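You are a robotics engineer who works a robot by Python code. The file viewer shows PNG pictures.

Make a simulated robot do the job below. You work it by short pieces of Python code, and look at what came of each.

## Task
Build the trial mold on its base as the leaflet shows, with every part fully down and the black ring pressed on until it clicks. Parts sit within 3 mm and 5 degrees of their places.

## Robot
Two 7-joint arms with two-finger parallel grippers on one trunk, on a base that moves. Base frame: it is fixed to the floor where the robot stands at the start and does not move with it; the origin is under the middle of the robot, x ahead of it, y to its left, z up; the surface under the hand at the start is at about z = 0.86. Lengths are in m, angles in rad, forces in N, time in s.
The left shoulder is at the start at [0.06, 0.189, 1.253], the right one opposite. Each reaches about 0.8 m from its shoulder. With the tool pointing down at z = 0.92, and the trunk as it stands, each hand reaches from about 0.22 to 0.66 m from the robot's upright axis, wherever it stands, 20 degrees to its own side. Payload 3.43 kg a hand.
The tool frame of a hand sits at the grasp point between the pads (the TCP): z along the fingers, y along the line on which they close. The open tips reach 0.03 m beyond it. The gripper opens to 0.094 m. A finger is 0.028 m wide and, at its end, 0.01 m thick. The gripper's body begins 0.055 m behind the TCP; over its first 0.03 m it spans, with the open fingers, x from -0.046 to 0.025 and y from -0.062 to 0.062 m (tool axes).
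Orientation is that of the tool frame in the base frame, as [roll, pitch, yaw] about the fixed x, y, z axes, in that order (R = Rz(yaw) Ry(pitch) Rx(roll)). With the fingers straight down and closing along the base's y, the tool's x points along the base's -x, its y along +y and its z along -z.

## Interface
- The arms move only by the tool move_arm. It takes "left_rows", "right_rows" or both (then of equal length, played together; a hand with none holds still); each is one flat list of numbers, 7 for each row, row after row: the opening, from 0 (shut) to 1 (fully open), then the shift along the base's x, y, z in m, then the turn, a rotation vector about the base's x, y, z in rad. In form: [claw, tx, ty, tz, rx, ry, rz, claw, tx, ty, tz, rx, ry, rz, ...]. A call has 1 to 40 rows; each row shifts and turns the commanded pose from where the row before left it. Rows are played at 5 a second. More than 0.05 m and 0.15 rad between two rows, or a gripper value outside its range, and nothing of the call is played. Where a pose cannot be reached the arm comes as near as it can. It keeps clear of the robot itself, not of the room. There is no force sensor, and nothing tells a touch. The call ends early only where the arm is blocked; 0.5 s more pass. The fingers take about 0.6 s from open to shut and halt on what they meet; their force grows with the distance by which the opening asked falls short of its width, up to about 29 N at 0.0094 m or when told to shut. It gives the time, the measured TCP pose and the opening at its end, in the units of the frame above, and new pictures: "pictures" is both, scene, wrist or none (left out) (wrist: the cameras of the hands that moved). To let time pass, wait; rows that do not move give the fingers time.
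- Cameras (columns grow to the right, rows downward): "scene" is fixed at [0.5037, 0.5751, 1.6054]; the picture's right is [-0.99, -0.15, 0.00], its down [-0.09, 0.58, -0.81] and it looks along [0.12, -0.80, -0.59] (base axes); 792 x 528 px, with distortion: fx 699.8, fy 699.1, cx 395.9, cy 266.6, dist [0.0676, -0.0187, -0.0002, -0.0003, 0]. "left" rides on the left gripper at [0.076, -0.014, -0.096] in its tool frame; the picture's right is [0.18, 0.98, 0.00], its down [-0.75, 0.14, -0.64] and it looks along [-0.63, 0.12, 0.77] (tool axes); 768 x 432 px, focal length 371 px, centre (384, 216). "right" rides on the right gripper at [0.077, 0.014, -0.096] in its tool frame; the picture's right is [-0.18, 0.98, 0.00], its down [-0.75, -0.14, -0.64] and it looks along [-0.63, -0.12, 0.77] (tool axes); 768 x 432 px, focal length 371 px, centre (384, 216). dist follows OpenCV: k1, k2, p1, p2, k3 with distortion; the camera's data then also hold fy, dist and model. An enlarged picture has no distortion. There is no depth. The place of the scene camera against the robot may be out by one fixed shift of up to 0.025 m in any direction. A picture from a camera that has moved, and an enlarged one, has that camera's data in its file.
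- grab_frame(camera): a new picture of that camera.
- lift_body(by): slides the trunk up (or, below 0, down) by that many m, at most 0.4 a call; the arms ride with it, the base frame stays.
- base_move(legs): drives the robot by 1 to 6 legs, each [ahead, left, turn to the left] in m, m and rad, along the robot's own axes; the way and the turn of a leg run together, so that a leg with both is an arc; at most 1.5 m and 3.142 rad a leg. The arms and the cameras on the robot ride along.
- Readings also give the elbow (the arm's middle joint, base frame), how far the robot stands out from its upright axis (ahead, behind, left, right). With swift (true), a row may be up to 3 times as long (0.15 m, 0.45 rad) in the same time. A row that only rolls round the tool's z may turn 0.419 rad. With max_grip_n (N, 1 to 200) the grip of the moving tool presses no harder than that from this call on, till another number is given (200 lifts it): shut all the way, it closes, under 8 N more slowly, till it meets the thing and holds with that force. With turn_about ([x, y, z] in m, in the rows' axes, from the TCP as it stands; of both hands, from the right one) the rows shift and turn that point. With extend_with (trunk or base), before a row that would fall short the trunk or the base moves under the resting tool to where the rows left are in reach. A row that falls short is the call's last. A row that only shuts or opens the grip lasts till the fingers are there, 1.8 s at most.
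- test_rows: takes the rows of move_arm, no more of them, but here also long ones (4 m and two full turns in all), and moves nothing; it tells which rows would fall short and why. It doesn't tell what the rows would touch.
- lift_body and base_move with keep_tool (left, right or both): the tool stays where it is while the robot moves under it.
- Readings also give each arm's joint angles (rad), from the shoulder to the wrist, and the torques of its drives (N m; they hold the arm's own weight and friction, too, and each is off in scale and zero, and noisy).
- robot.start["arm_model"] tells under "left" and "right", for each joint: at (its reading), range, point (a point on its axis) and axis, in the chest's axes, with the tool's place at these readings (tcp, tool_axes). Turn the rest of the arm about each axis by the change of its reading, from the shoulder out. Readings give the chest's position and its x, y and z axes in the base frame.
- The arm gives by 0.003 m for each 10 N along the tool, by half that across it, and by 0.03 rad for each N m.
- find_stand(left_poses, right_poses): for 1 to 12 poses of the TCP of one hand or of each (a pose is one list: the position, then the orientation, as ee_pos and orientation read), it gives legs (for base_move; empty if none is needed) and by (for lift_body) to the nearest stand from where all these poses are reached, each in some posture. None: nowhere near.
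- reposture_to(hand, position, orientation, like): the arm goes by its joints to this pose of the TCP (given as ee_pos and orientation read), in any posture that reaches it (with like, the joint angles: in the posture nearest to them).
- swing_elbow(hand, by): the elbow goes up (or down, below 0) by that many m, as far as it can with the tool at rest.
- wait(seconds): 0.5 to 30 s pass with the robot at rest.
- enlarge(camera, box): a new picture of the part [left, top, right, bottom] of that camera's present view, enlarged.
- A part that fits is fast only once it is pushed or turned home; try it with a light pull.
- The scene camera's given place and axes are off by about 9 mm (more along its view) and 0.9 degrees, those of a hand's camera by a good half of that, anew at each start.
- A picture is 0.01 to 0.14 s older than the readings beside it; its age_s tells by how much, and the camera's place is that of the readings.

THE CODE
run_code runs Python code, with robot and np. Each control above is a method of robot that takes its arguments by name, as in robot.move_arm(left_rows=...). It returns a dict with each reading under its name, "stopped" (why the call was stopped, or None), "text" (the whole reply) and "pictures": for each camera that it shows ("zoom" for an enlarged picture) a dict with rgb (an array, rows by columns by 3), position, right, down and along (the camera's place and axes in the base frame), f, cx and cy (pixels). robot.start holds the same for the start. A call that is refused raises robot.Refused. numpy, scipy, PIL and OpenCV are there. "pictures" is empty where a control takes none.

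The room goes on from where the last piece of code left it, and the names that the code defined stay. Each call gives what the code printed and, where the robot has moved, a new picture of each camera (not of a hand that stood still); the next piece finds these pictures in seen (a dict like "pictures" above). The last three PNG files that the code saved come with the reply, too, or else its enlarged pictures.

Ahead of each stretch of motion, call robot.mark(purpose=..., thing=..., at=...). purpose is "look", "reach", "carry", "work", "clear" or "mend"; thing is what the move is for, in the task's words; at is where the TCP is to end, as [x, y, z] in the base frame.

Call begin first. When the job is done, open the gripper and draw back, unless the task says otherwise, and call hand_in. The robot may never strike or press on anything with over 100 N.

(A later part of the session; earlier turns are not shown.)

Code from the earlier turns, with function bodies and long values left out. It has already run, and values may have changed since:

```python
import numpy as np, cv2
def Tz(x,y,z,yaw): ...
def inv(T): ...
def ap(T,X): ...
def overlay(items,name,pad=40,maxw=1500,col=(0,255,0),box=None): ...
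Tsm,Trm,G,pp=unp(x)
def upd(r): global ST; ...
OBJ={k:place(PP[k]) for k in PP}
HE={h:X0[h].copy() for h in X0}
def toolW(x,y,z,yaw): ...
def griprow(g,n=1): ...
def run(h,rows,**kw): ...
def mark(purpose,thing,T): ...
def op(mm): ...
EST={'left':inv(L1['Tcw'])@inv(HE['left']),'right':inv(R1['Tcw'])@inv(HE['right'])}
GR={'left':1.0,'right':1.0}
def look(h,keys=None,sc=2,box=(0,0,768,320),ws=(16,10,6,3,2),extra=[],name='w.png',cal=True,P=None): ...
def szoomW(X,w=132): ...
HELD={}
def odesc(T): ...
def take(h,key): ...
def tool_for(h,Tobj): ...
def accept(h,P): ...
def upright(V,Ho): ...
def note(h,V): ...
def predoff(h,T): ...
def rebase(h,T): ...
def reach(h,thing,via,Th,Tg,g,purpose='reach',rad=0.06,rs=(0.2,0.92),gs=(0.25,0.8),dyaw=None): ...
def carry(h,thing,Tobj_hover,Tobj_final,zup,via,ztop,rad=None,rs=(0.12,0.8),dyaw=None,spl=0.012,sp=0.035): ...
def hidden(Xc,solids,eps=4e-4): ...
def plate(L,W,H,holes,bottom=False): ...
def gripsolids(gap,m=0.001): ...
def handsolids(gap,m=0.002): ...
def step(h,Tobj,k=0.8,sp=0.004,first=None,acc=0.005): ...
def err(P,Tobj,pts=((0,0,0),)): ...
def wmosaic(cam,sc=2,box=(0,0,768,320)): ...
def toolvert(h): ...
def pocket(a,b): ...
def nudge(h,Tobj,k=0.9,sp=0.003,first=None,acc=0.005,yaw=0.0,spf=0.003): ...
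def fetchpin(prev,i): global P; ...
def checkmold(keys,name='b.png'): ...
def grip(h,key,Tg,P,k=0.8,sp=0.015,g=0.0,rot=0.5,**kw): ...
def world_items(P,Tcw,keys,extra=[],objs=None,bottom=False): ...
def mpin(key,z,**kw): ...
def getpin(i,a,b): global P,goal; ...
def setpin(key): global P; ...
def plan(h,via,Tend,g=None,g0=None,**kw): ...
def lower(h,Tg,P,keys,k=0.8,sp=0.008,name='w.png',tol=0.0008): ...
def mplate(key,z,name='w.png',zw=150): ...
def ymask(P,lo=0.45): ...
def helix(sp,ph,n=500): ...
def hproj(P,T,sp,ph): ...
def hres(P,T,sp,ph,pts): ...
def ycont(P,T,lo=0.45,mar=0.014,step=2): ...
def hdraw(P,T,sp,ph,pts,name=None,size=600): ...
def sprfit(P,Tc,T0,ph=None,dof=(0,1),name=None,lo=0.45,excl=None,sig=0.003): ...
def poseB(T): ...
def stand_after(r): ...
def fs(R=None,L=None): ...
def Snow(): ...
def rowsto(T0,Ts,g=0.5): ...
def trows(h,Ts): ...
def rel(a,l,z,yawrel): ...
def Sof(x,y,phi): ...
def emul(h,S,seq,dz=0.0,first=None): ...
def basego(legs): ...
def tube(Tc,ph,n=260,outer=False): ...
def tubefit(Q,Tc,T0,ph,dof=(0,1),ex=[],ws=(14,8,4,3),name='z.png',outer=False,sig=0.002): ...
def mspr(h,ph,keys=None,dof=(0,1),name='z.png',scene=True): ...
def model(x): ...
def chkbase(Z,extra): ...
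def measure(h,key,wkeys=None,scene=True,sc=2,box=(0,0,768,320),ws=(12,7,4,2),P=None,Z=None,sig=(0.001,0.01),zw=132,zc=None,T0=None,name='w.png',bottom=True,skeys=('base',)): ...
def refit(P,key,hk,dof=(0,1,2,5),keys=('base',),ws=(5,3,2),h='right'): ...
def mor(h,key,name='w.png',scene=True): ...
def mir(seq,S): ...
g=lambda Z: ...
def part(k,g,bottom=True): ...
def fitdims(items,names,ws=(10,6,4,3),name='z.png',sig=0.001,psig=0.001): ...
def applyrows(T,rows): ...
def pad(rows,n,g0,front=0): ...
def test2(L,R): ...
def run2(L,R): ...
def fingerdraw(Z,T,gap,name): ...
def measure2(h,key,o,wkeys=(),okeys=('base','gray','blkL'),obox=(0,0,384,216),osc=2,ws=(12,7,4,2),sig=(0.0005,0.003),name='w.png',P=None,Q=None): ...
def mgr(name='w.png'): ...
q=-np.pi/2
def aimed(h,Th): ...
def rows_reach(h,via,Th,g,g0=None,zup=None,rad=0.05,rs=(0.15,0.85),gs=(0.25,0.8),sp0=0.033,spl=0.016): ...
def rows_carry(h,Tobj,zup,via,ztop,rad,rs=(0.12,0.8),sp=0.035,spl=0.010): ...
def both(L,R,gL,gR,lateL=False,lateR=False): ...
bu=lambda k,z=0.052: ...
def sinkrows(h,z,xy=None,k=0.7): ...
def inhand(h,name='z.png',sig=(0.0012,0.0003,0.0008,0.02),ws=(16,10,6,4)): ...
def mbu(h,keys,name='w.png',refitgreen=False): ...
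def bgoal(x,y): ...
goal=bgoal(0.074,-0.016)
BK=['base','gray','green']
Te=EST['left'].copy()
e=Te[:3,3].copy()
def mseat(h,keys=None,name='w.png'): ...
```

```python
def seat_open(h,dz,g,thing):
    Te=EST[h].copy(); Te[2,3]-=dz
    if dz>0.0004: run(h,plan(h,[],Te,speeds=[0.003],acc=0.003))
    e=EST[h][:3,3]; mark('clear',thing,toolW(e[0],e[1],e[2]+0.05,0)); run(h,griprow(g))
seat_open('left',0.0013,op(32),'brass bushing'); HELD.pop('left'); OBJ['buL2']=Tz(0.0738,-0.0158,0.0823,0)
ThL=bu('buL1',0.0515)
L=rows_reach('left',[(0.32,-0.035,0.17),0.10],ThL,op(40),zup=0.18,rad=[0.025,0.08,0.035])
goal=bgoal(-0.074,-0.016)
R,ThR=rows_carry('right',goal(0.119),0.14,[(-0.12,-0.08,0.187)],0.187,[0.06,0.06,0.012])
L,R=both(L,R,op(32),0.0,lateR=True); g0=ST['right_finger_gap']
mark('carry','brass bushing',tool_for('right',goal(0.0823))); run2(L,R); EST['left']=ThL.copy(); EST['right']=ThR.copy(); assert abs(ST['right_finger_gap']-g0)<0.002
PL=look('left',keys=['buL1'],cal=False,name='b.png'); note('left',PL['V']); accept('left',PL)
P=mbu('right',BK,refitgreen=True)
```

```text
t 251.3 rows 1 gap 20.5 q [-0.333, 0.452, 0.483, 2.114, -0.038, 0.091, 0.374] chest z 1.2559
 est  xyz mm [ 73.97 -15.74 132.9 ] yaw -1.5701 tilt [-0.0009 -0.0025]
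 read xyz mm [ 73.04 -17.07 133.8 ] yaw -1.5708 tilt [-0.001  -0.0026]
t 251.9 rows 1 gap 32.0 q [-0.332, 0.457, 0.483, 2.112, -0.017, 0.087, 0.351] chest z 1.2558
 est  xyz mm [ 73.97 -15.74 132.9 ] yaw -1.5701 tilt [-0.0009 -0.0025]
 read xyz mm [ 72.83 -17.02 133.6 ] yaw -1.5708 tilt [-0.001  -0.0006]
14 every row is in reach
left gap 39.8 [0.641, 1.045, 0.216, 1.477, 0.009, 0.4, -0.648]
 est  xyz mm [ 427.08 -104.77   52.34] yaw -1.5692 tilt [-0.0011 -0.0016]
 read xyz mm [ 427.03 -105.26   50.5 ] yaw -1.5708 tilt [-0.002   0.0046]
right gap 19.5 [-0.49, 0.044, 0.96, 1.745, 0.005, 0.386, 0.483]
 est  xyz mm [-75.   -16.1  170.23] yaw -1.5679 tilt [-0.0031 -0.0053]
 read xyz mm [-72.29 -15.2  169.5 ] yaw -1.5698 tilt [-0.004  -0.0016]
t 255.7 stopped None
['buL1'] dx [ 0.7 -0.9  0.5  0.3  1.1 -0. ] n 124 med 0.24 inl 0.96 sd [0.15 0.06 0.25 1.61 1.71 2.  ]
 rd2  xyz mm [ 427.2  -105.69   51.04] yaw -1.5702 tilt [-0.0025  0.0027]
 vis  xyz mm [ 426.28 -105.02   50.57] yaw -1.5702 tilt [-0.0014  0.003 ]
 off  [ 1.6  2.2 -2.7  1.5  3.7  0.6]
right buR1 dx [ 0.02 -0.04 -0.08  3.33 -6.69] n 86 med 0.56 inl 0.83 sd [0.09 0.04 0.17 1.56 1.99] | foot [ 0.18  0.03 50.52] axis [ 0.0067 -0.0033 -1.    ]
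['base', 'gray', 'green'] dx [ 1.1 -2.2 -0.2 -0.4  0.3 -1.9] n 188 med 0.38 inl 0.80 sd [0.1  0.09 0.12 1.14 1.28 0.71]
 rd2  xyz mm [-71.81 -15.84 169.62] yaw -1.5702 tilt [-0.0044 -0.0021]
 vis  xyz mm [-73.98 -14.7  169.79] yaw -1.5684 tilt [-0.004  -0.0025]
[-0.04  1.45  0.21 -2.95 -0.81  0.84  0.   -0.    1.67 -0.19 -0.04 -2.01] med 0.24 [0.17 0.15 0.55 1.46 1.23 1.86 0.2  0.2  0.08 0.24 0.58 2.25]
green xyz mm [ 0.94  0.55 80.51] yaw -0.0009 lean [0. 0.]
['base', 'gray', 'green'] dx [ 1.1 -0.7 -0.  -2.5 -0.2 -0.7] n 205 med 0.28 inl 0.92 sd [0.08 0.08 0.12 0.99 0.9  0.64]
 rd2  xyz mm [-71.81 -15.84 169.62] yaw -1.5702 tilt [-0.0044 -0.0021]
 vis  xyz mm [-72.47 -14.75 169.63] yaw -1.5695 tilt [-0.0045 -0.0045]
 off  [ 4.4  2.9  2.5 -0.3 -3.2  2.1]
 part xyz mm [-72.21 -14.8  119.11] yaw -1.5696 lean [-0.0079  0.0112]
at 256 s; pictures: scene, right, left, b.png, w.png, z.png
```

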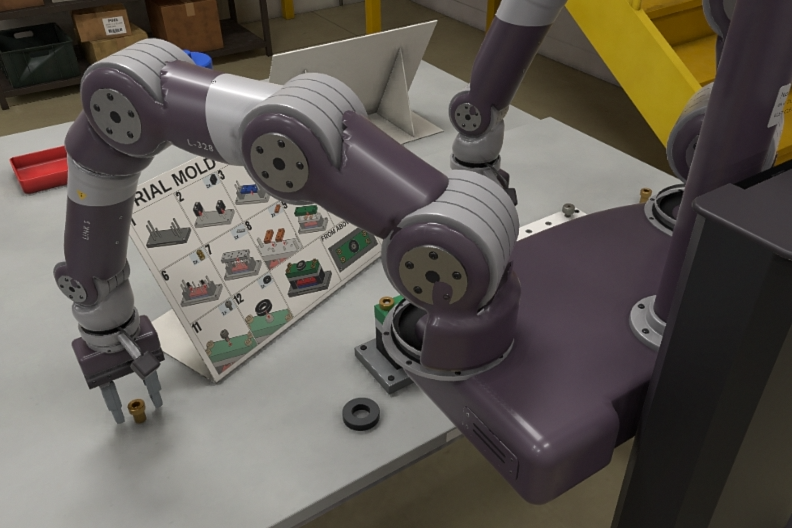

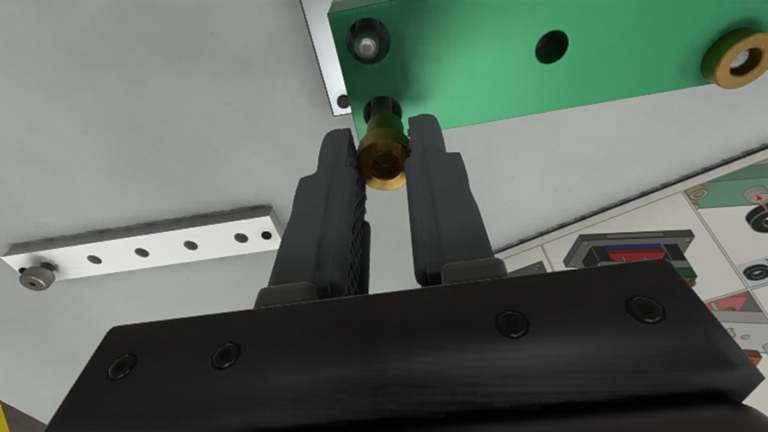

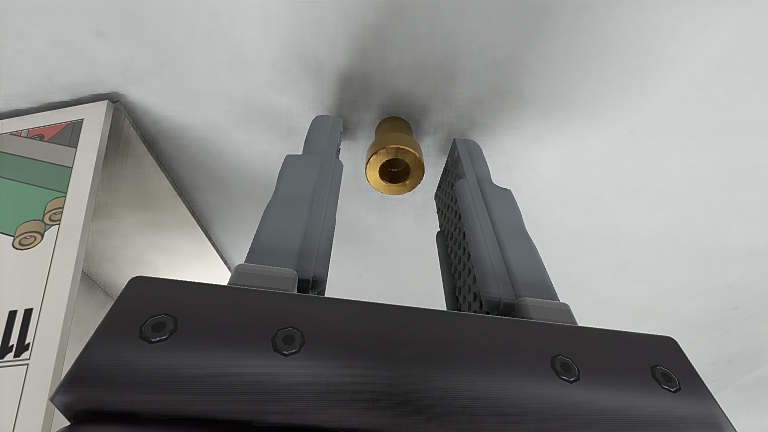

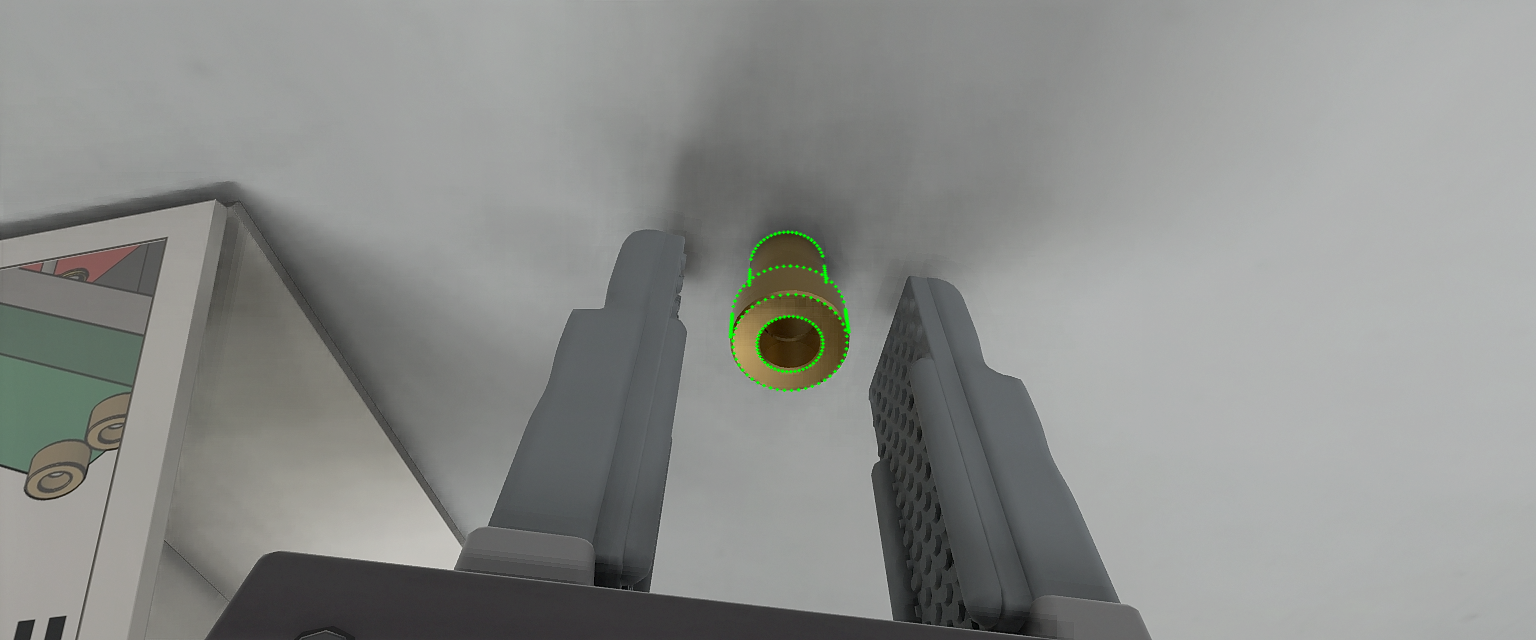

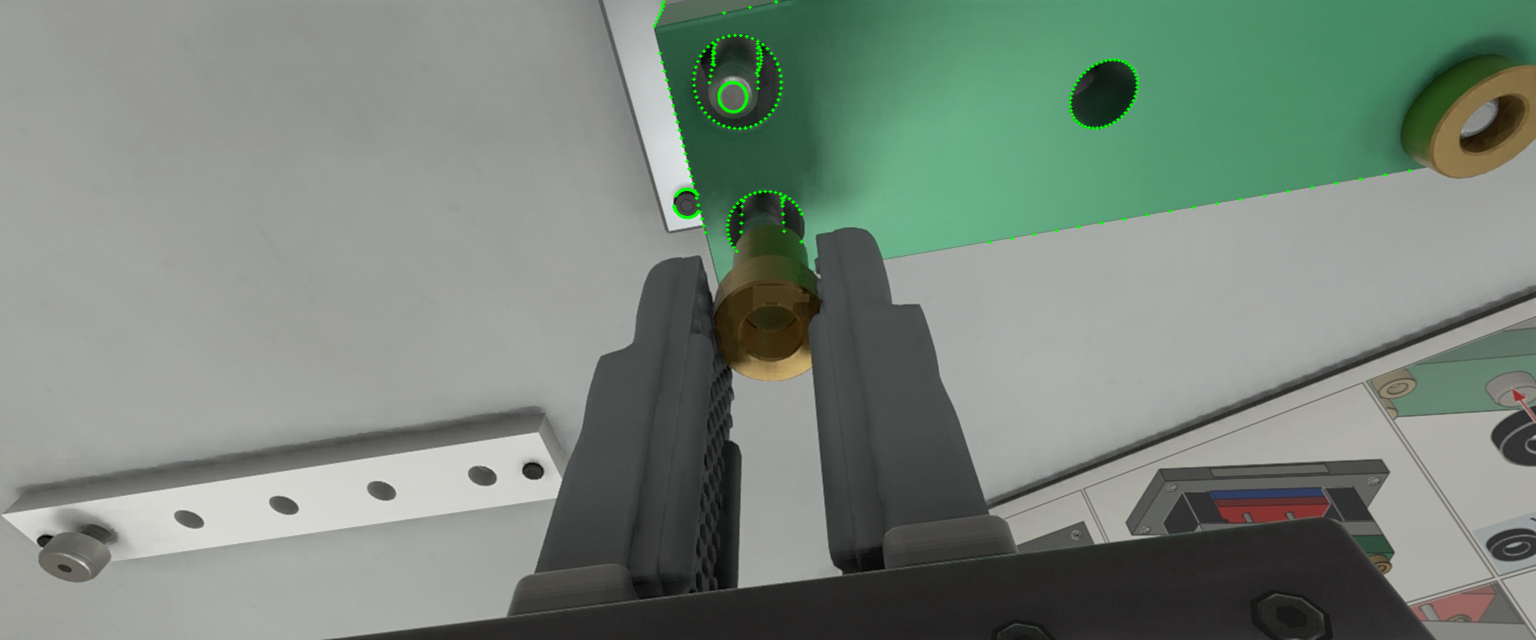

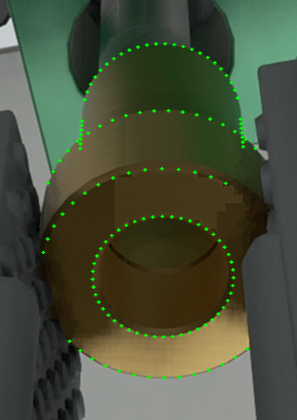

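```python
Z=szoomW((0.08,0,0.09),70); so=[(Tsm@OBJ[k],s) for k in ('green','gray','buL2') for s in part(k,G)[1]]
overlay([(Z,Tsm@OBJ[k],part(k,G)[0],so) for k in ('green','gray','buL2')],'z.png',box=(100,0,560,330),maxw=1200);
```

```text
at 256 s; pictures: z.png
```

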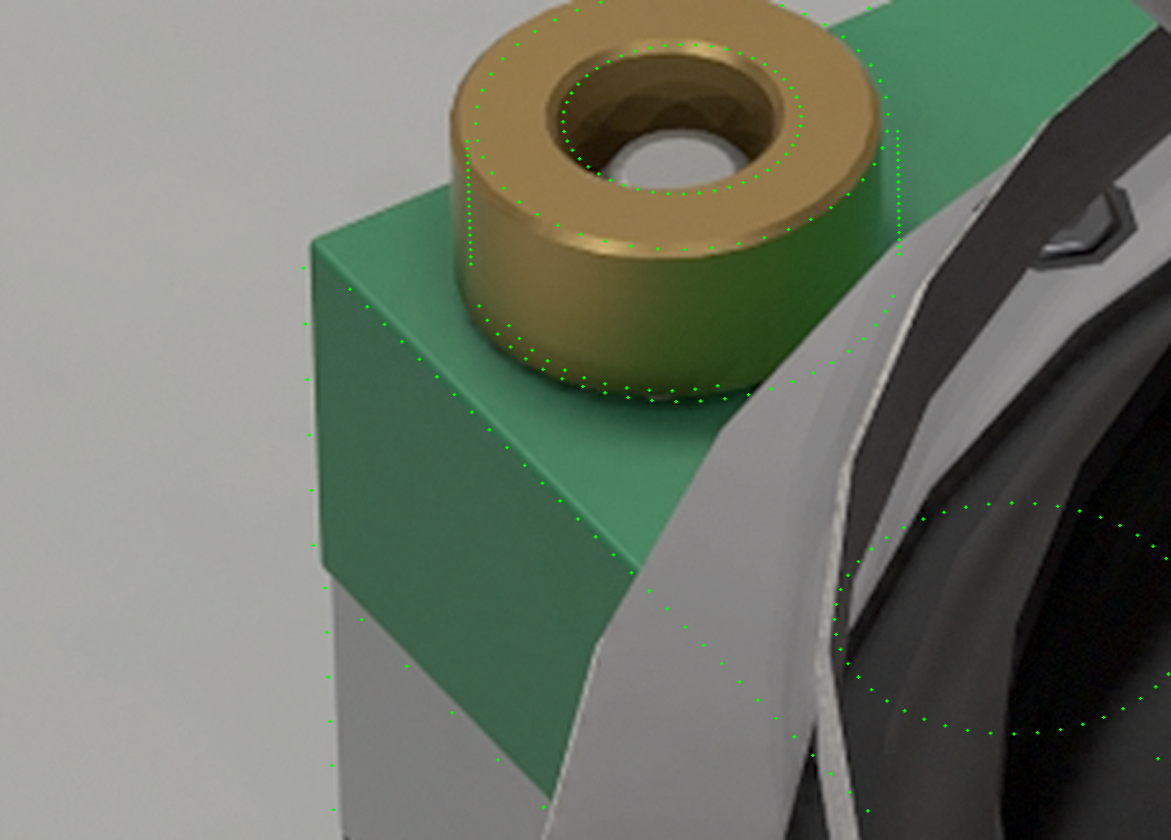

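```python
OBJ['buL2']=Tz(0.0745,-0.0162,0.0823,0); OBJ['green'][0,3]=0.0008
goal=bgoal(-0.074,-0.016)
def nudge_rows(h,Tobj,k=0.9,sp=0.003,first=None,acc=0.005,spf=0.003):
    Tn=EST[h]@HELD[h][1]; d=(Tobj[:3,3]-Tn[:3,3])*[k,k,1]; Th=EST[h].copy(); Th[:3,3]+=d; e=Th[:3,3]
    via=[] if first is None else [(e[0],e[1],EST[h][2,3]-first)]
    return plan(h,via,Th,speeds=([spf] if via else [])+[sp],rad=0.0007,acc=acc)
R=nudge_rows('right',goal(0.1062),k=0.85,first=0.004,sp=0.004,spf=0.004); L=griprow(0)
L,R=both(L,R,0.0,0.0); run2(L,R); take('left','buL1'); HELD['left'][1][1,3]=0
Ho,_=inhand('left',None); HELD['left']=('buL1',Ho); toolvert('left')
P=mbu('right',BK)
```

```text
4 every row is in reach
left gap 20.5 [0.641, 1.049, 0.215, 1.473, 0.009, 0.403, -0.648]
 est  xyz mm [ 426.28 -105.02   50.57] yaw -1.5702 tilt [-0.0014  0.003 ]
 read xyz mm [ 426.91 -105.69   50.3 ] yaw -1.5708 tilt [-0.002   0.0056]
right gap 19.5 [-0.483, 0.077, 0.977, 1.724, 0.005, 0.356, 0.476]
 est  xyz mm [-73.76 -15.59 156.72] yaw -1.5695 tilt [-0.0045 -0.0045]
 read xyz mm [-74.4  -16.68 158.1 ] yaw -1.5698 tilt [-0.004  -0.0016]
t 256.8 stopped None
left buL1 dx [-0.06  0.27  0.47 -6.28 -0.18] n 99 med 0.45 inl 0.89 sd [0.04 0.09 0.17 1.8  1.68] | foot [ 0.94 -0.06 50.09] axis [ 0.0048 -0.0032 -1.    ]
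right buR1 dx [-0.04  0.04  0.15  0.49 -2.34] n 87 med 0.57 inl 0.83 sd [0.08 0.04 0.17 1.61 1.9 ] | foot [ 0.22  0.07 50.37] axis [ 0.009  -0.0038 -1.    ]
['base', 'gray', 'green'] dx [ 0.6 -0.5  0.4 -2.9 -1.9  0.4] n 201 med 0.32 inl 0.88 sd [0.07 0.07 0.11 0.97 0.86 0.61]
 rd2  xyz mm [-73.74 -16.84 157.79] yaw -1.5693 tilt [-0.0027 -0.0022]
 vis  xyz mm [-74.21 -16.25 157.41] yaw -1.5697 tilt [-0.0045 -0.0051]
 off  [ 3.9  2.2  3.2 -0.3 -3.8  1.9]
 part xyz mm [-73.88 -16.26 107.04] yaw -1.5697 lean [-0.0089  0.0135]
at 257 s; pictures: scene, right, left, w.png, z.png
```

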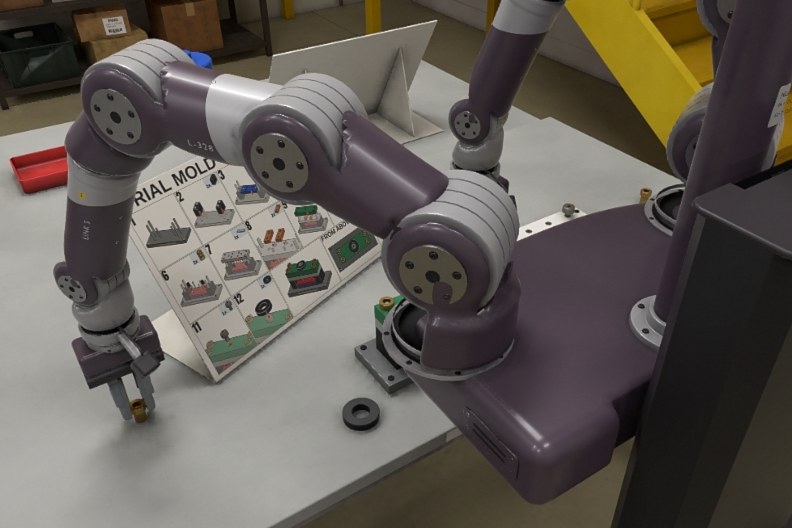

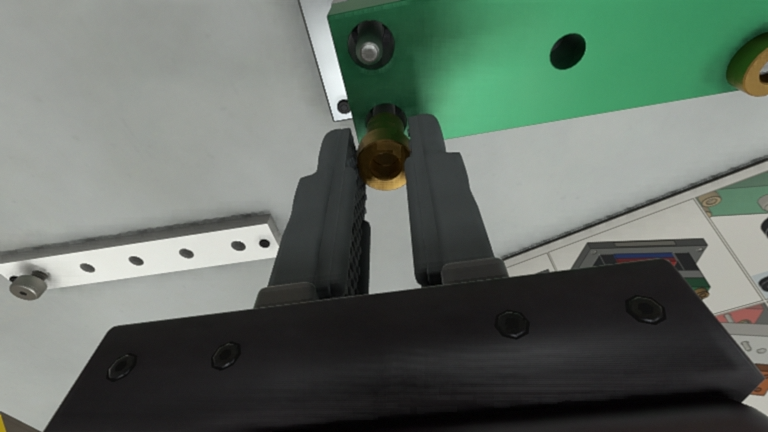

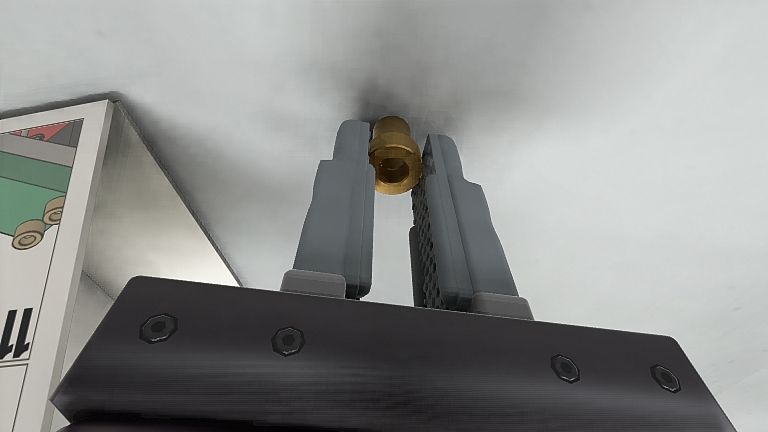

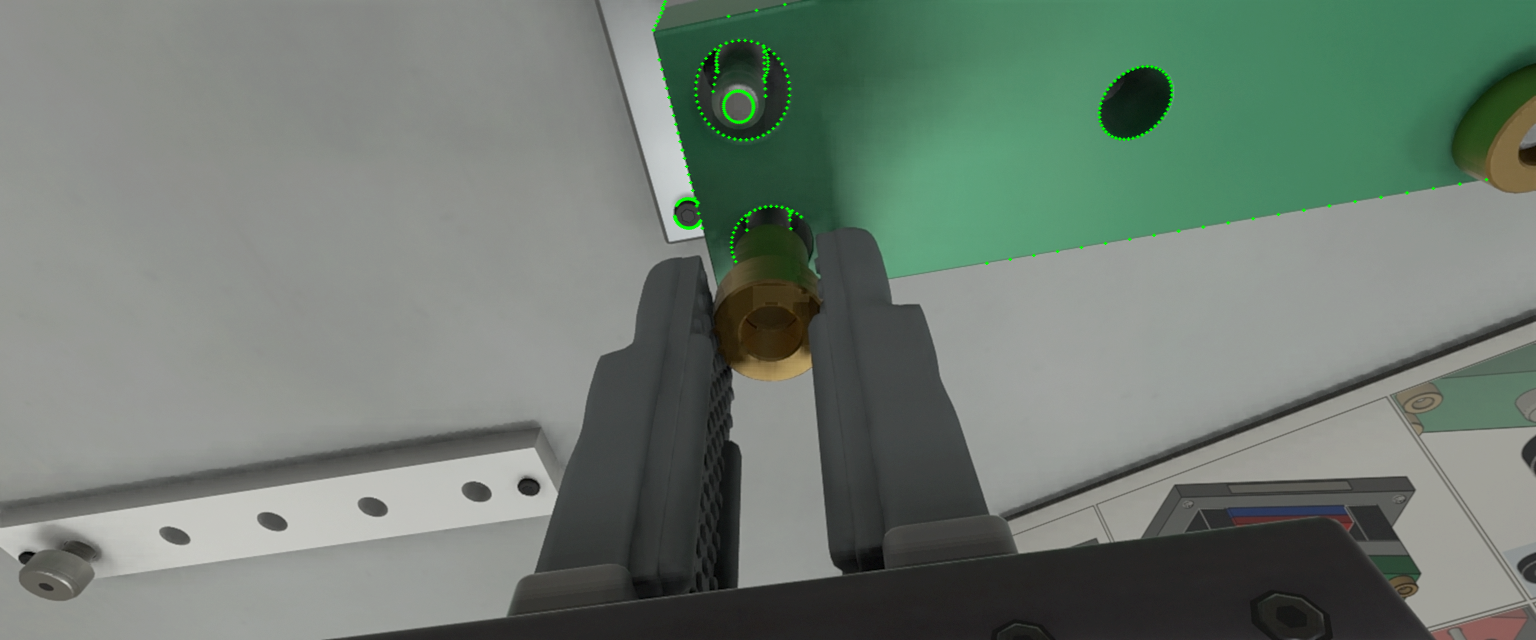

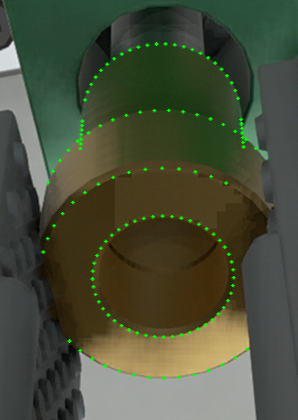

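```python
def enter(h,x,y,share=0.65):
    o=ap(OBJ['green'],[(x,y,0)])[0,:2]-[x,y]; Tn=EST[h]@HELD[h][1]; d=np.r_[np.array([x,y])+share*o-Tn[:2,3],0]
    Te=EST[h].copy(); e=Te[:3,3].copy(); Te[:3,3]+=d+[0,0,0.0978-Tn[2,3]]
    run(h,plan(h,[e+d+[0,0,-0.0005]],Te,speeds=[0.002,0.0035],acc=0.003,rad=0.0004))
    P=mbu(h,BK,name='b.png'); T=P['V']@P['Ho']; print(ST[h+'_joint torques'])
    if T[2,3]<0.1003 and np.hypot(T[0,2],T[1,2])<0.035:
        nudge(h,Tz(x,y,0.0816,q),k=0.5,sp=0.005); P=mseat(h)
    return P
P=enter('right',-0.074,-0.016)
```

```text
t 258.0 rows 4 gap 19.5 q [-0.485, 0.105, 0.991, 1.709, 0.005, 0.33, 0.476] chest z 1.2578
 est  xyz mm [-73.82 -15.59 148.17] yaw -1.5697 tilt [-0.0045 -0.0051]
 read xyz mm [-73.67 -15.71 148.1 ] yaw -1.5698 tilt [-0.004  -0.0016]
right buR1 dx [ 0.15  0.08 -0.05  3.2  -4.35] n 83 med 0.61 inl 0.82 sd [0.11 0.04 0.17 1.72 2.72] | foot [ 0.06  0.16 50.41] axis [ 0.0134 -0.007  -0.9999]
['base', 'gray', 'green'] dx [-0.1 -0.9  1.3 -4.1 -1.5 -0.2] n 178 med 0.37 inl 0.90 sd [0.07 0.06 0.11 1.08 1.02 0.64]
 rd2  xyz mm [-73.3  -15.86 148.58] yaw -1.5697 tilt [-0.0036 -0.0009]
 vis  xyz mm [-74.2  -15.98 147.27] yaw -1.5695 tilt [-0.0051 -0.005 ]
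 off  [ 3.6  1.8  2.2 -0.9 -3.6  2.1]
 part xyz mm [-73.79 -16.18  96.85] yaw -1.5696 lean [-0.012   0.0184]
[-0.54, -12.1, -7.56, -1.73, -0.05, -0.06, -0.06]
t 259.0 rows 4 gap 19.5 q [-0.483, 0.141, 1.011, 1.688, 0.007, 0.293, 0.475] chest z 1.2578
 est  xyz mm [-74.31 -15.9  132.01] yaw -1.5695 tilt [-0.0051 -0.005 ]
 read xyz mm [-73.9  -15.51 134.2 ] yaw -1.5698 tilt [-0.004  -0.0016]
['base', 'gray', 'green'] dx [ 0.4 -1.3 -0.1 -1.9 -2.5  0.5] n 158 med 0.39 inl 0.93 sd [0.06 0.05 0.12 1.4  1.1  0.71]
 rd2  xyz mm [-73.26 -15.97 133.46] yaw -1.5693 tilt [-0.0036 -0.0021]
 vis  xyz mm [-74.54 -15.53 133.58] yaw -1.5698 tilt [-0.006  -0.0039]
 part xyz mm [-74.19 -15.77  83.17] yaw -1.5699 lean [-0.011   0.0194] [-0.94, -11.85, -6.77, -0.78, -0.06, 0.09, -0.07]
at 259 s; pictures: scene, right, b.png, w.png, z.png
```

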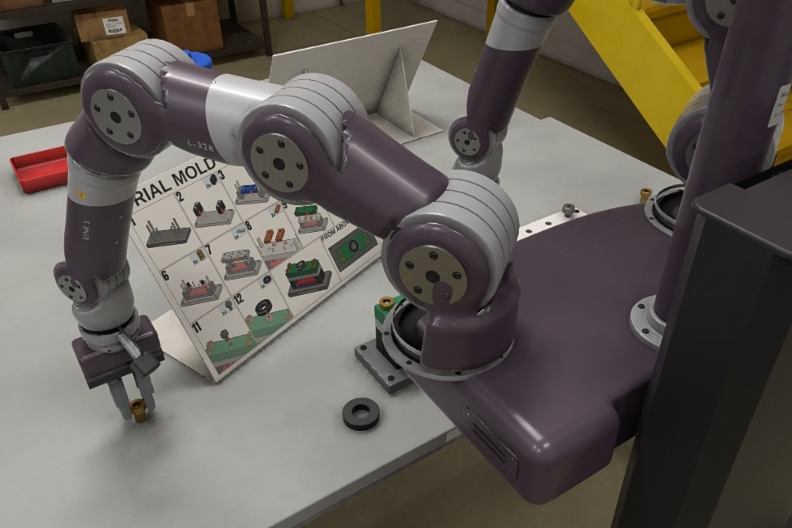

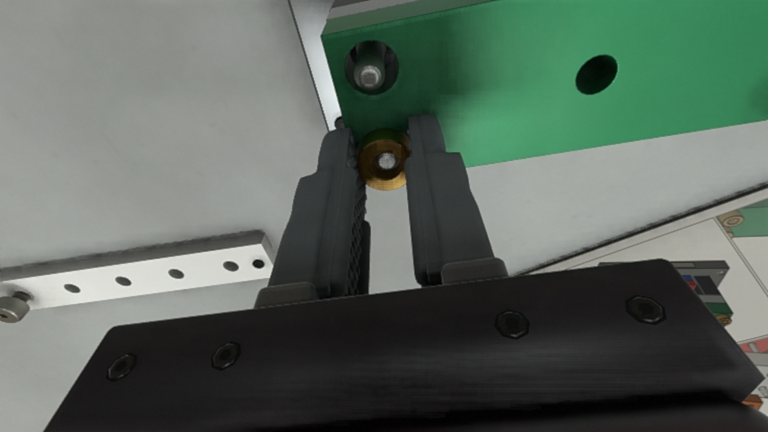

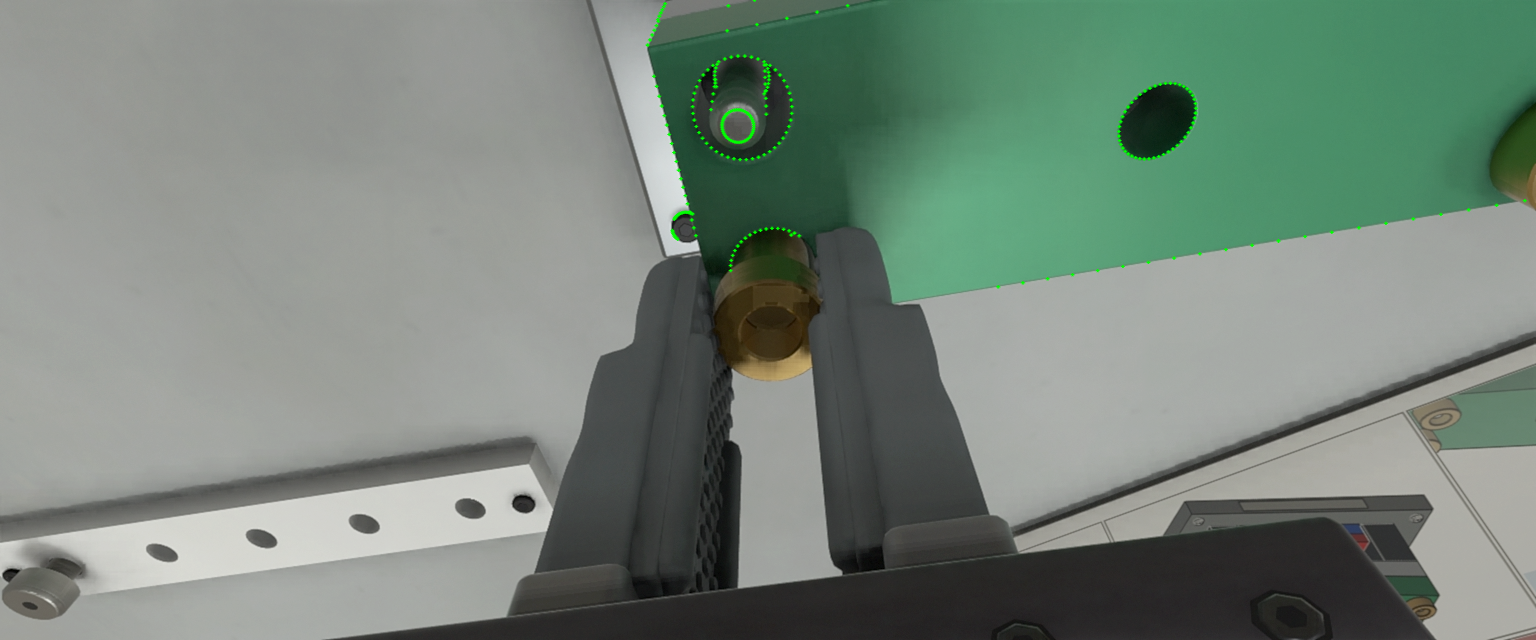

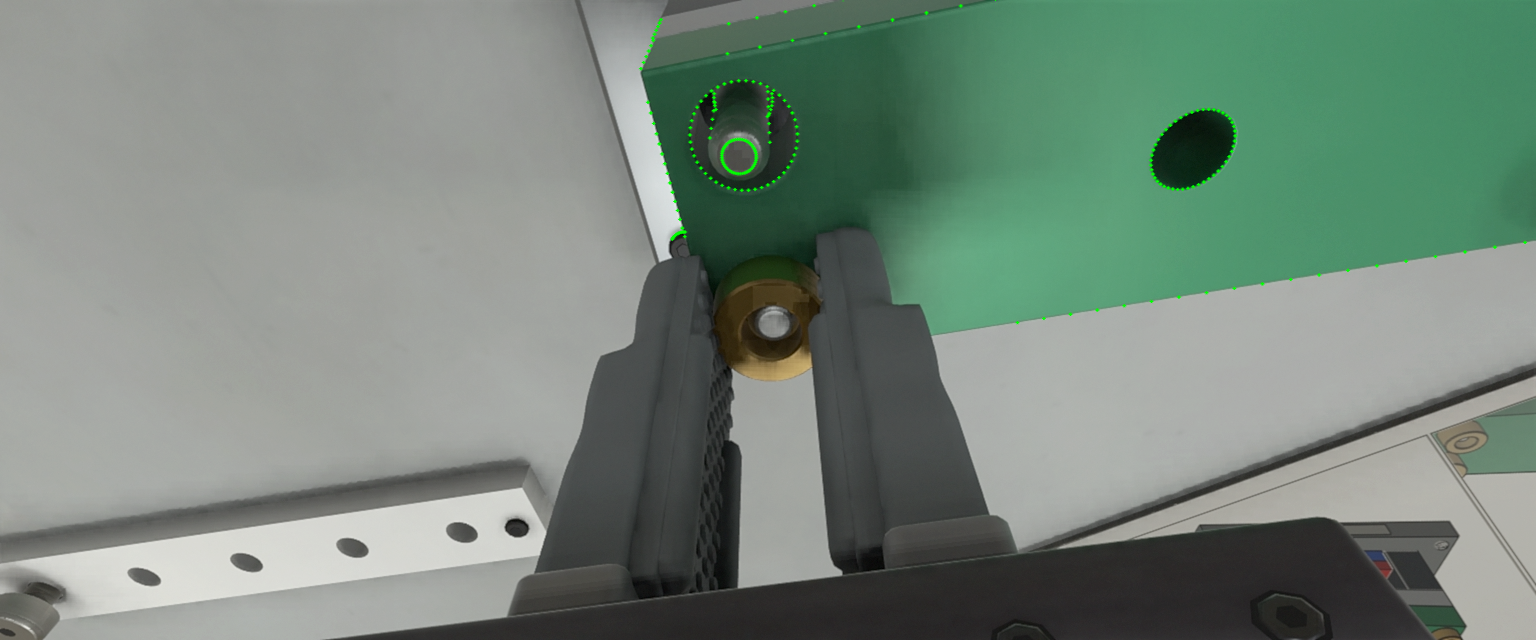

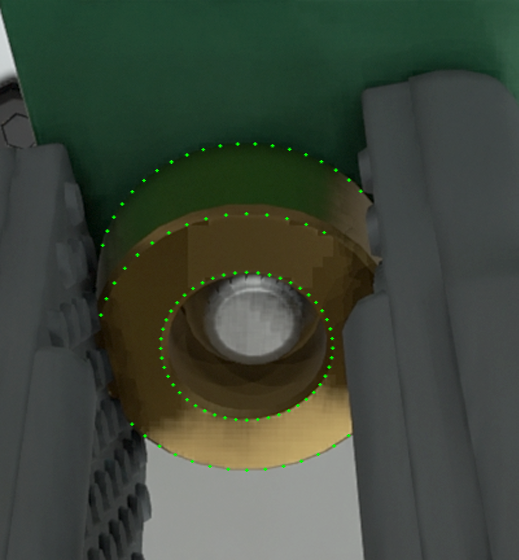

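```python
seat_open('right',0.0,op(32),'brass bushing'); HELD.pop('right'); OBJ['buR1']=Tz(-0.074,-0.016,0.0828,0)
ThR=bu('buR2',0.0512)
R=rows_reach('right',[(-0.33,-0.08,0.17),0.10],ThR,op(40),zup=0.18,rad=[0.025,0.1,0.035])
goal=bgoal(0.074,0.016)
L,ThL=rows_carry('left',goal(0.119),0.125,[(0.36,-0.03,0.165),(0.18,0.01,0.187)],0.187,[0.05,0.08,0.06,0.012])
L,R=both(L,R,0.0,op(32),lateL=True); g0=ST['left_finger_gap']
mark('carry','brass bushing',tool_for('left',goal(0.0828))); run2(L,R); EST['left']=ThL.copy(); EST['right']=ThR.copy(); assert abs(ST['left_finger_gap']-g0)<0.002
PR=look('right',keys=['buR2'],cal=False,name='b.png'); note('right',PR['V']); accept('right',PR)
P=mbu('left',BK,refitgreen=True)
```

```text
t 259.6 rows 1 gap 31.6 q [-0.483, 0.145, 1.011, 1.686, 0.003, 0.293, 0.478] chest z 1.2578
 est  xyz mm [-74.54 -15.53 133.58] yaw -1.5698 tilt [-0.006  -0.0039]
 read xyz mm [-74.74 -16.91 133.3 ] yaw -1.5698 tilt [-0.003  -0.0016]
17 every row is in reach
left gap 20.4 [-0.361, 0.319, 0.433, 2.276, 0.014, 0.108, 0.349]
 est  xyz mm [ 74.3   14.75 168.78] yaw -1.5705 tilt [-0.0007  0.0042]
 read xyz mm [ 73.36  12.98 170.6 ] yaw -1.5708 tilt [-0.002   0.0046]
right gap 39.5 [0.829, 1.218, 0.396, 0.675, 0.009, 0.852, -0.84]
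 est  xyz mm [-607.63 -113.7    53.27] yaw -1.5704 tilt [-0.0038 -0.0021]
 read xyz mm [-608.28 -113.52   52.8 ] yaw -1.5688 tilt [-0.007  -0.0046]
t 264.2 stopped None
['buR2'] dx [ 0.9 -0.5  0.1 -0.5  1.7  0. ] n 123 med 0.31 inl 0.94 sd [0.16 0.06 0.26 1.64 1.78 2.  ]
 rd2  xyz mm [-606.81 -113.85   52.5 ] yaw -1.5692 tilt [-0.0057 -0.0044]
 vis  xyz mm [-607.34 -112.96   52.41] yaw -1.5692 tilt [-0.0041 -0.0049]
 off  [ 3.6  2.9  3.  -2.1 -5.4  3. ]
left buL1 dx [ 0.03  0.01  0.14  4.93 -4.86] n 98 med 0.47 inl 0.87 sd [0.08 0.04 0.16 1.57 1.76] | foot [ 0.91 -0.04 49.95] axis [ 0.0049 -0.0049 -1.    ]
['base', 'gray', 'green'] dx [ 0.7  0.2  0.4 -0.2 -2.8 -1.1] n 269 med 0.44 inl 0.87 sd [0.12 0.09 0.12 0.94 1.09 0.58]
 rd2  xyz mm [ 73.69  13.2  170.26] yaw -1.5714 tilt [-0.0028  0.0024]
 vis  xyz mm [ 73.92  13.89 169.89] yaw -1.5703 tilt [-0.0056  0.0022]
[ 0.18  0.02  0.15  0.95 -2.19 -0.65  0.   -0.   -0.02  0.03  0.03  1.62] med 0.44 [0.13 0.13 0.12 1.05 1.13 0.71 0.2  0.2  0.08 0.07 0.13 0.86]
green xyz mm [ 0.78  0.58 80.55] yaw 0.0007 lean [0. 0.]
['base', 'gray', 'green'] dx [ 0.7  0.2  0.4 -0.1 -3.1 -1.8] n 270 med 0.44 inl 0.89 sd [0.12 0.09 0.12 0.94 1.09 0.57]
 rd2  xyz mm [ 73.69  13.2  170.26] yaw -1.5714 tilt [-0.0028  0.0024]
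 vis  xyz mm [ 73.88  13.94 169.89] yaw -1.5696 tilt [-0.0058  0.0023]
 off  [ 1.2  1.4 -1.6 -3.7  1.8  1.5]
 part xyz mm [ 73.73  14.56 119.94] yaw -1.5696 lean [-0.0027  0.0107]
at 264 s; pictures: scene, right, left, b.png, w.png, z.png
```

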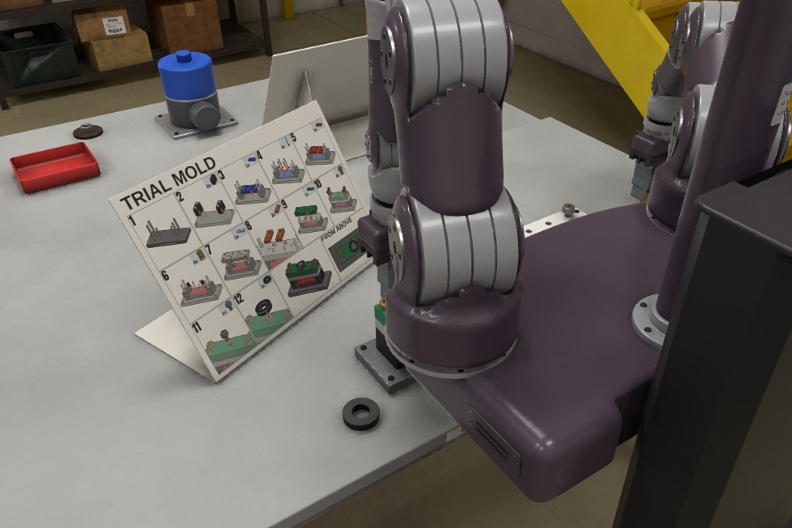

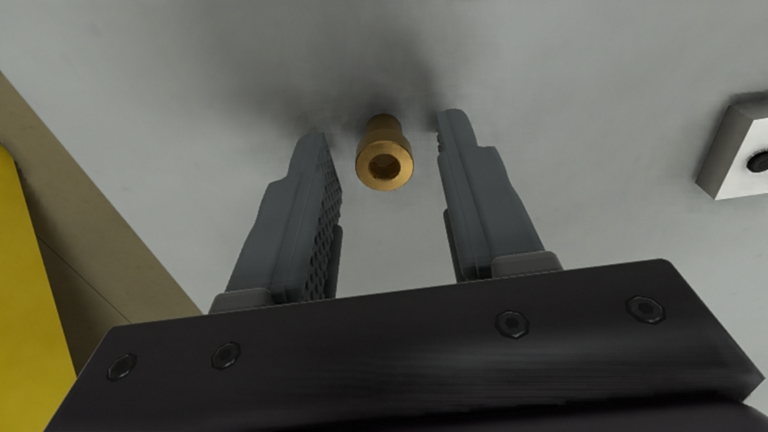

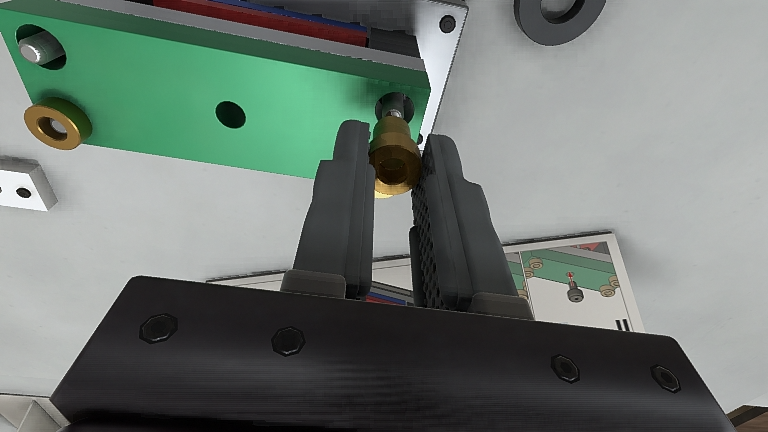

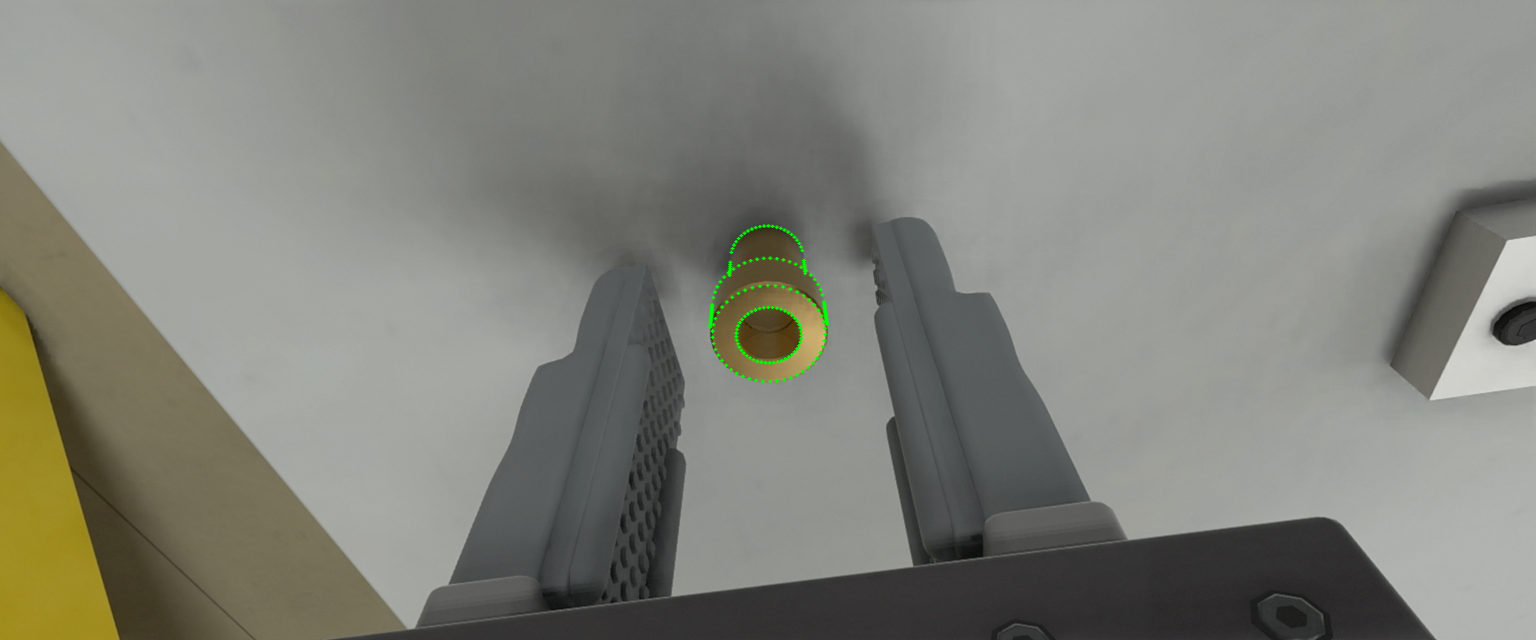

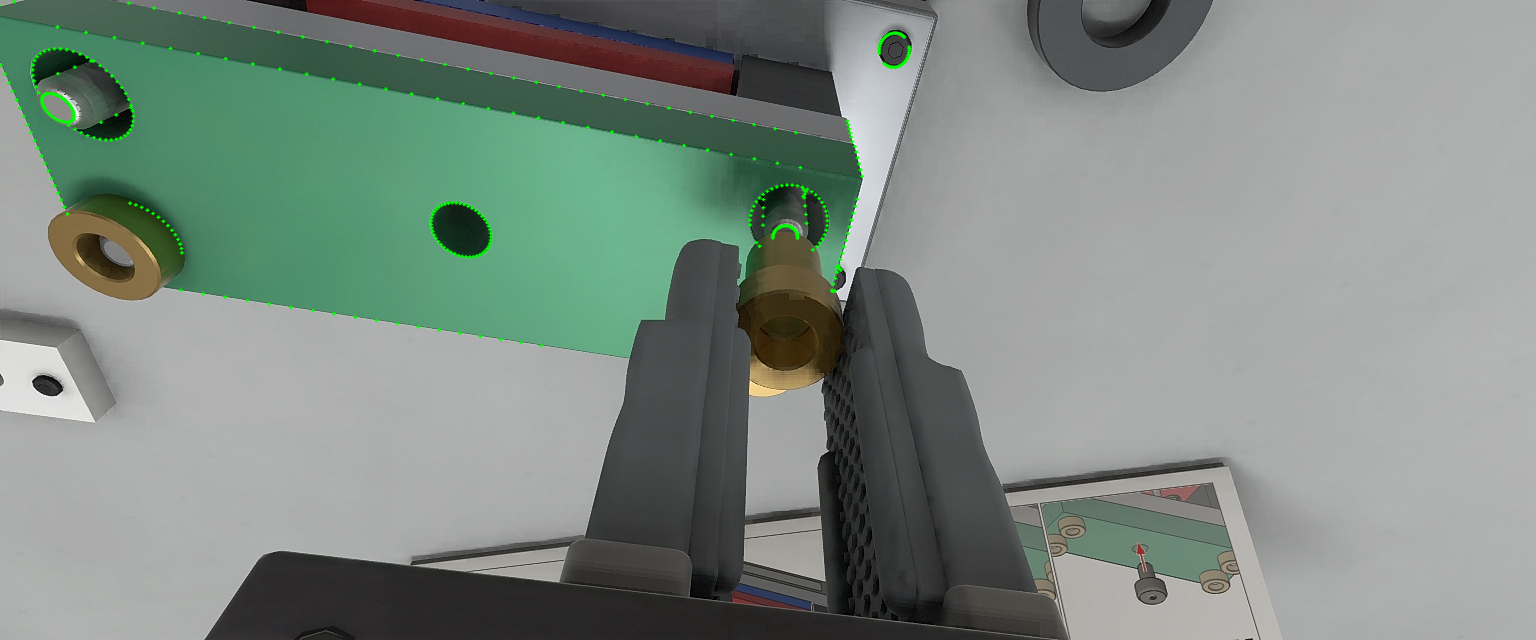

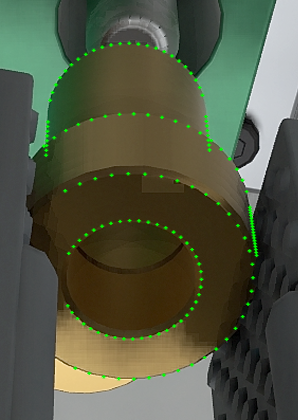

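```python
goal=bgoal(0.074,0.016)
L=nudge_rows('left',goal(0.1062),k=0.85,first=0.004,sp=0.004,spf=0.004); R=sinkrows('right',0.0509)
L,R=both(L,R,0.0,GR['right']); run2(L,R); take('right','buR2'); HELD['right'][1][1,3]=0
Ho,_=inhand('right',None); HELD['right']=('buR2',Ho); toolvert('right')
P=mbu('left',BK); T=P['V']@P['Ho']
if np.hypot(T[0,3]-0.074,T[1,3]-0.016)<0.0015 and T[2,3]<0.108: P=enter('left',0.074,0.016)
```

```text
4 every row is in reach
left gap 20.4 [-0.361, 0.353, 0.464, 2.264, 0.03, 0.056, 0.332]
 est  xyz mm [ 74.35  15.35 156.15] yaw -1.5696 tilt [-0.0058  0.0023]
 read xyz mm [ 74.53  15.81 156.6 ] yaw -1.5708 tilt [-0.004   0.0046]
right gap 19.9 [0.831, 1.229, 0.389, 0.668, 0.01, 0.855, -0.841]
 est  xyz mm [-607.34 -112.96   50.9 ] yaw -1.5692 tilt [-0.0041 -0.0049]
 read xyz mm [-608.18 -112.95   50.9 ] yaw -1.5688 tilt [-0.005  -0.0066]
t 266.0 stopped None
right buR2 dx [-0.18  0.06  0.53 -9.89  1.13] n 91 med 0.35 inl 0.93 sd [0.04 0.09 0.17 1.7  1.63] | foot [-0.86 -0.17 50.37] axis [ 0.0058  0.0061 -1.    ]
left buL1 dx [ 0.06 -0.03 -0.   -0.44 -3.74] n 98 med 0.34 inl 0.91 sd [0.08 0.04 0.16 1.58 1.73] | foot [ 0.84 -0.07 49.95] axis [ 0.0086 -0.0045 -1.    ]
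['base', 'gray', 'green'] dx [ 0.4 -0.7  0.5 -0.2 -2.5 -0.9] n 205 med 0.44 inl 0.87 sd [0.12 0.09 0.11 0.93 1.13 0.62]
 rd2  xyz mm [ 75.63  16.08 157.28] yaw -1.5713 tilt [-0.0035  0.0029]
 vis  xyz mm [ 74.97  16.44 156.76] yaw -1.5704 tilt [-0.0061  0.0027]
 off  [ 1.8  2.5 -1.  -3.9  2.3  0.7]
 part xyz mm [ 74.76  16.98 106.8 ] yaw -1.5704 lean [-0.0018  0.0147]
t 266.9 rows 3 gap 20.4 q [-0.361, 0.382, 0.478, 2.241, 0.038, 0.038, 0.323] chest z 1.257
 est  xyz mm [ 74.71  15.87 147.76] yaw -1.5704 tilt [-0.0061  0.0027]
 read xyz mm [ 73.73  15.06 147.2 ] yaw -1.5708 tilt [-0.001   0.0026]
left buL1 dx [ 0.04  0.16 -0.09  4.58  1.54] n 96 med 0.63 inl 0.74 sd [0.11 0.05 0.18 1.97 2.57] | foot [ 0.81  0.09 50.04] axis [ 0.0071 -0.0091 -0.9999]
['base', 'gray', 'green'] dx [ 0.2 -0.   0.  -0.2 -2.5  0.3] n 167 med 0.41 inl 0.89 sd [0.1  0.09 0.11 1.01 1.07 0.68]
 rd2  xyz mm [ 74.64  14.98 147.8 ] yaw -1.5707 tilt [-0.0015  0.0013]
 vis  xyz mm [ 74.63  15.2  147.78] yaw -1.5709 tilt [-0.004   0.0011]
 off  [ 1.8  1.8 -0.9 -1.8  0.7  0.2]
 part xyz mm [74.66 15.8  97.74] yaw -1.5709 lean [-0.0079  0.011 ]
[0.31, -7.53, -6.53, -2.12, 0.0, -0.39, 0.02]
t 268.1 rows 4 gap 20.3 q [-0.363, 0.396, 0.524, 2.204, 0.042, 0.017, 0.321] chest z 1.2528
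 est  xyz mm [ 74.3   15.29 131.64] yaw -1.5709 tilt [-0.004   0.0011]
 read xyz mm [ 74.19  14.52 134.4 ] yaw -1.5708 tilt [-0.001   0.0026]
['base', 'gray', 'green'] dx [ 1.   0.3  1.   1.1 -2.9  1.6] n 128 med 0.33 inl 0.92 sd [0.1  0.09 0.11 1.07 1.16 0.89]
 rd2  xyz mm [ 73.96  15.03 134.23] yaw -1.5708 tilt [-0.0011  0.0009]
 vis  xyz mm [ 74.3   16.03 133.19] yaw -1.5723 tilt [-0.0041  0.002 ]
 part xyz mm [74.29 16.63 83.15] yaw -1.5723 lean [-0.0071  0.0111] [0.52, -6.13, -4.77, -1.5, 0.07, -0.33, 0.02]
at 268 s; pictures: scene, right, left, b.png, w.png, z.png
```

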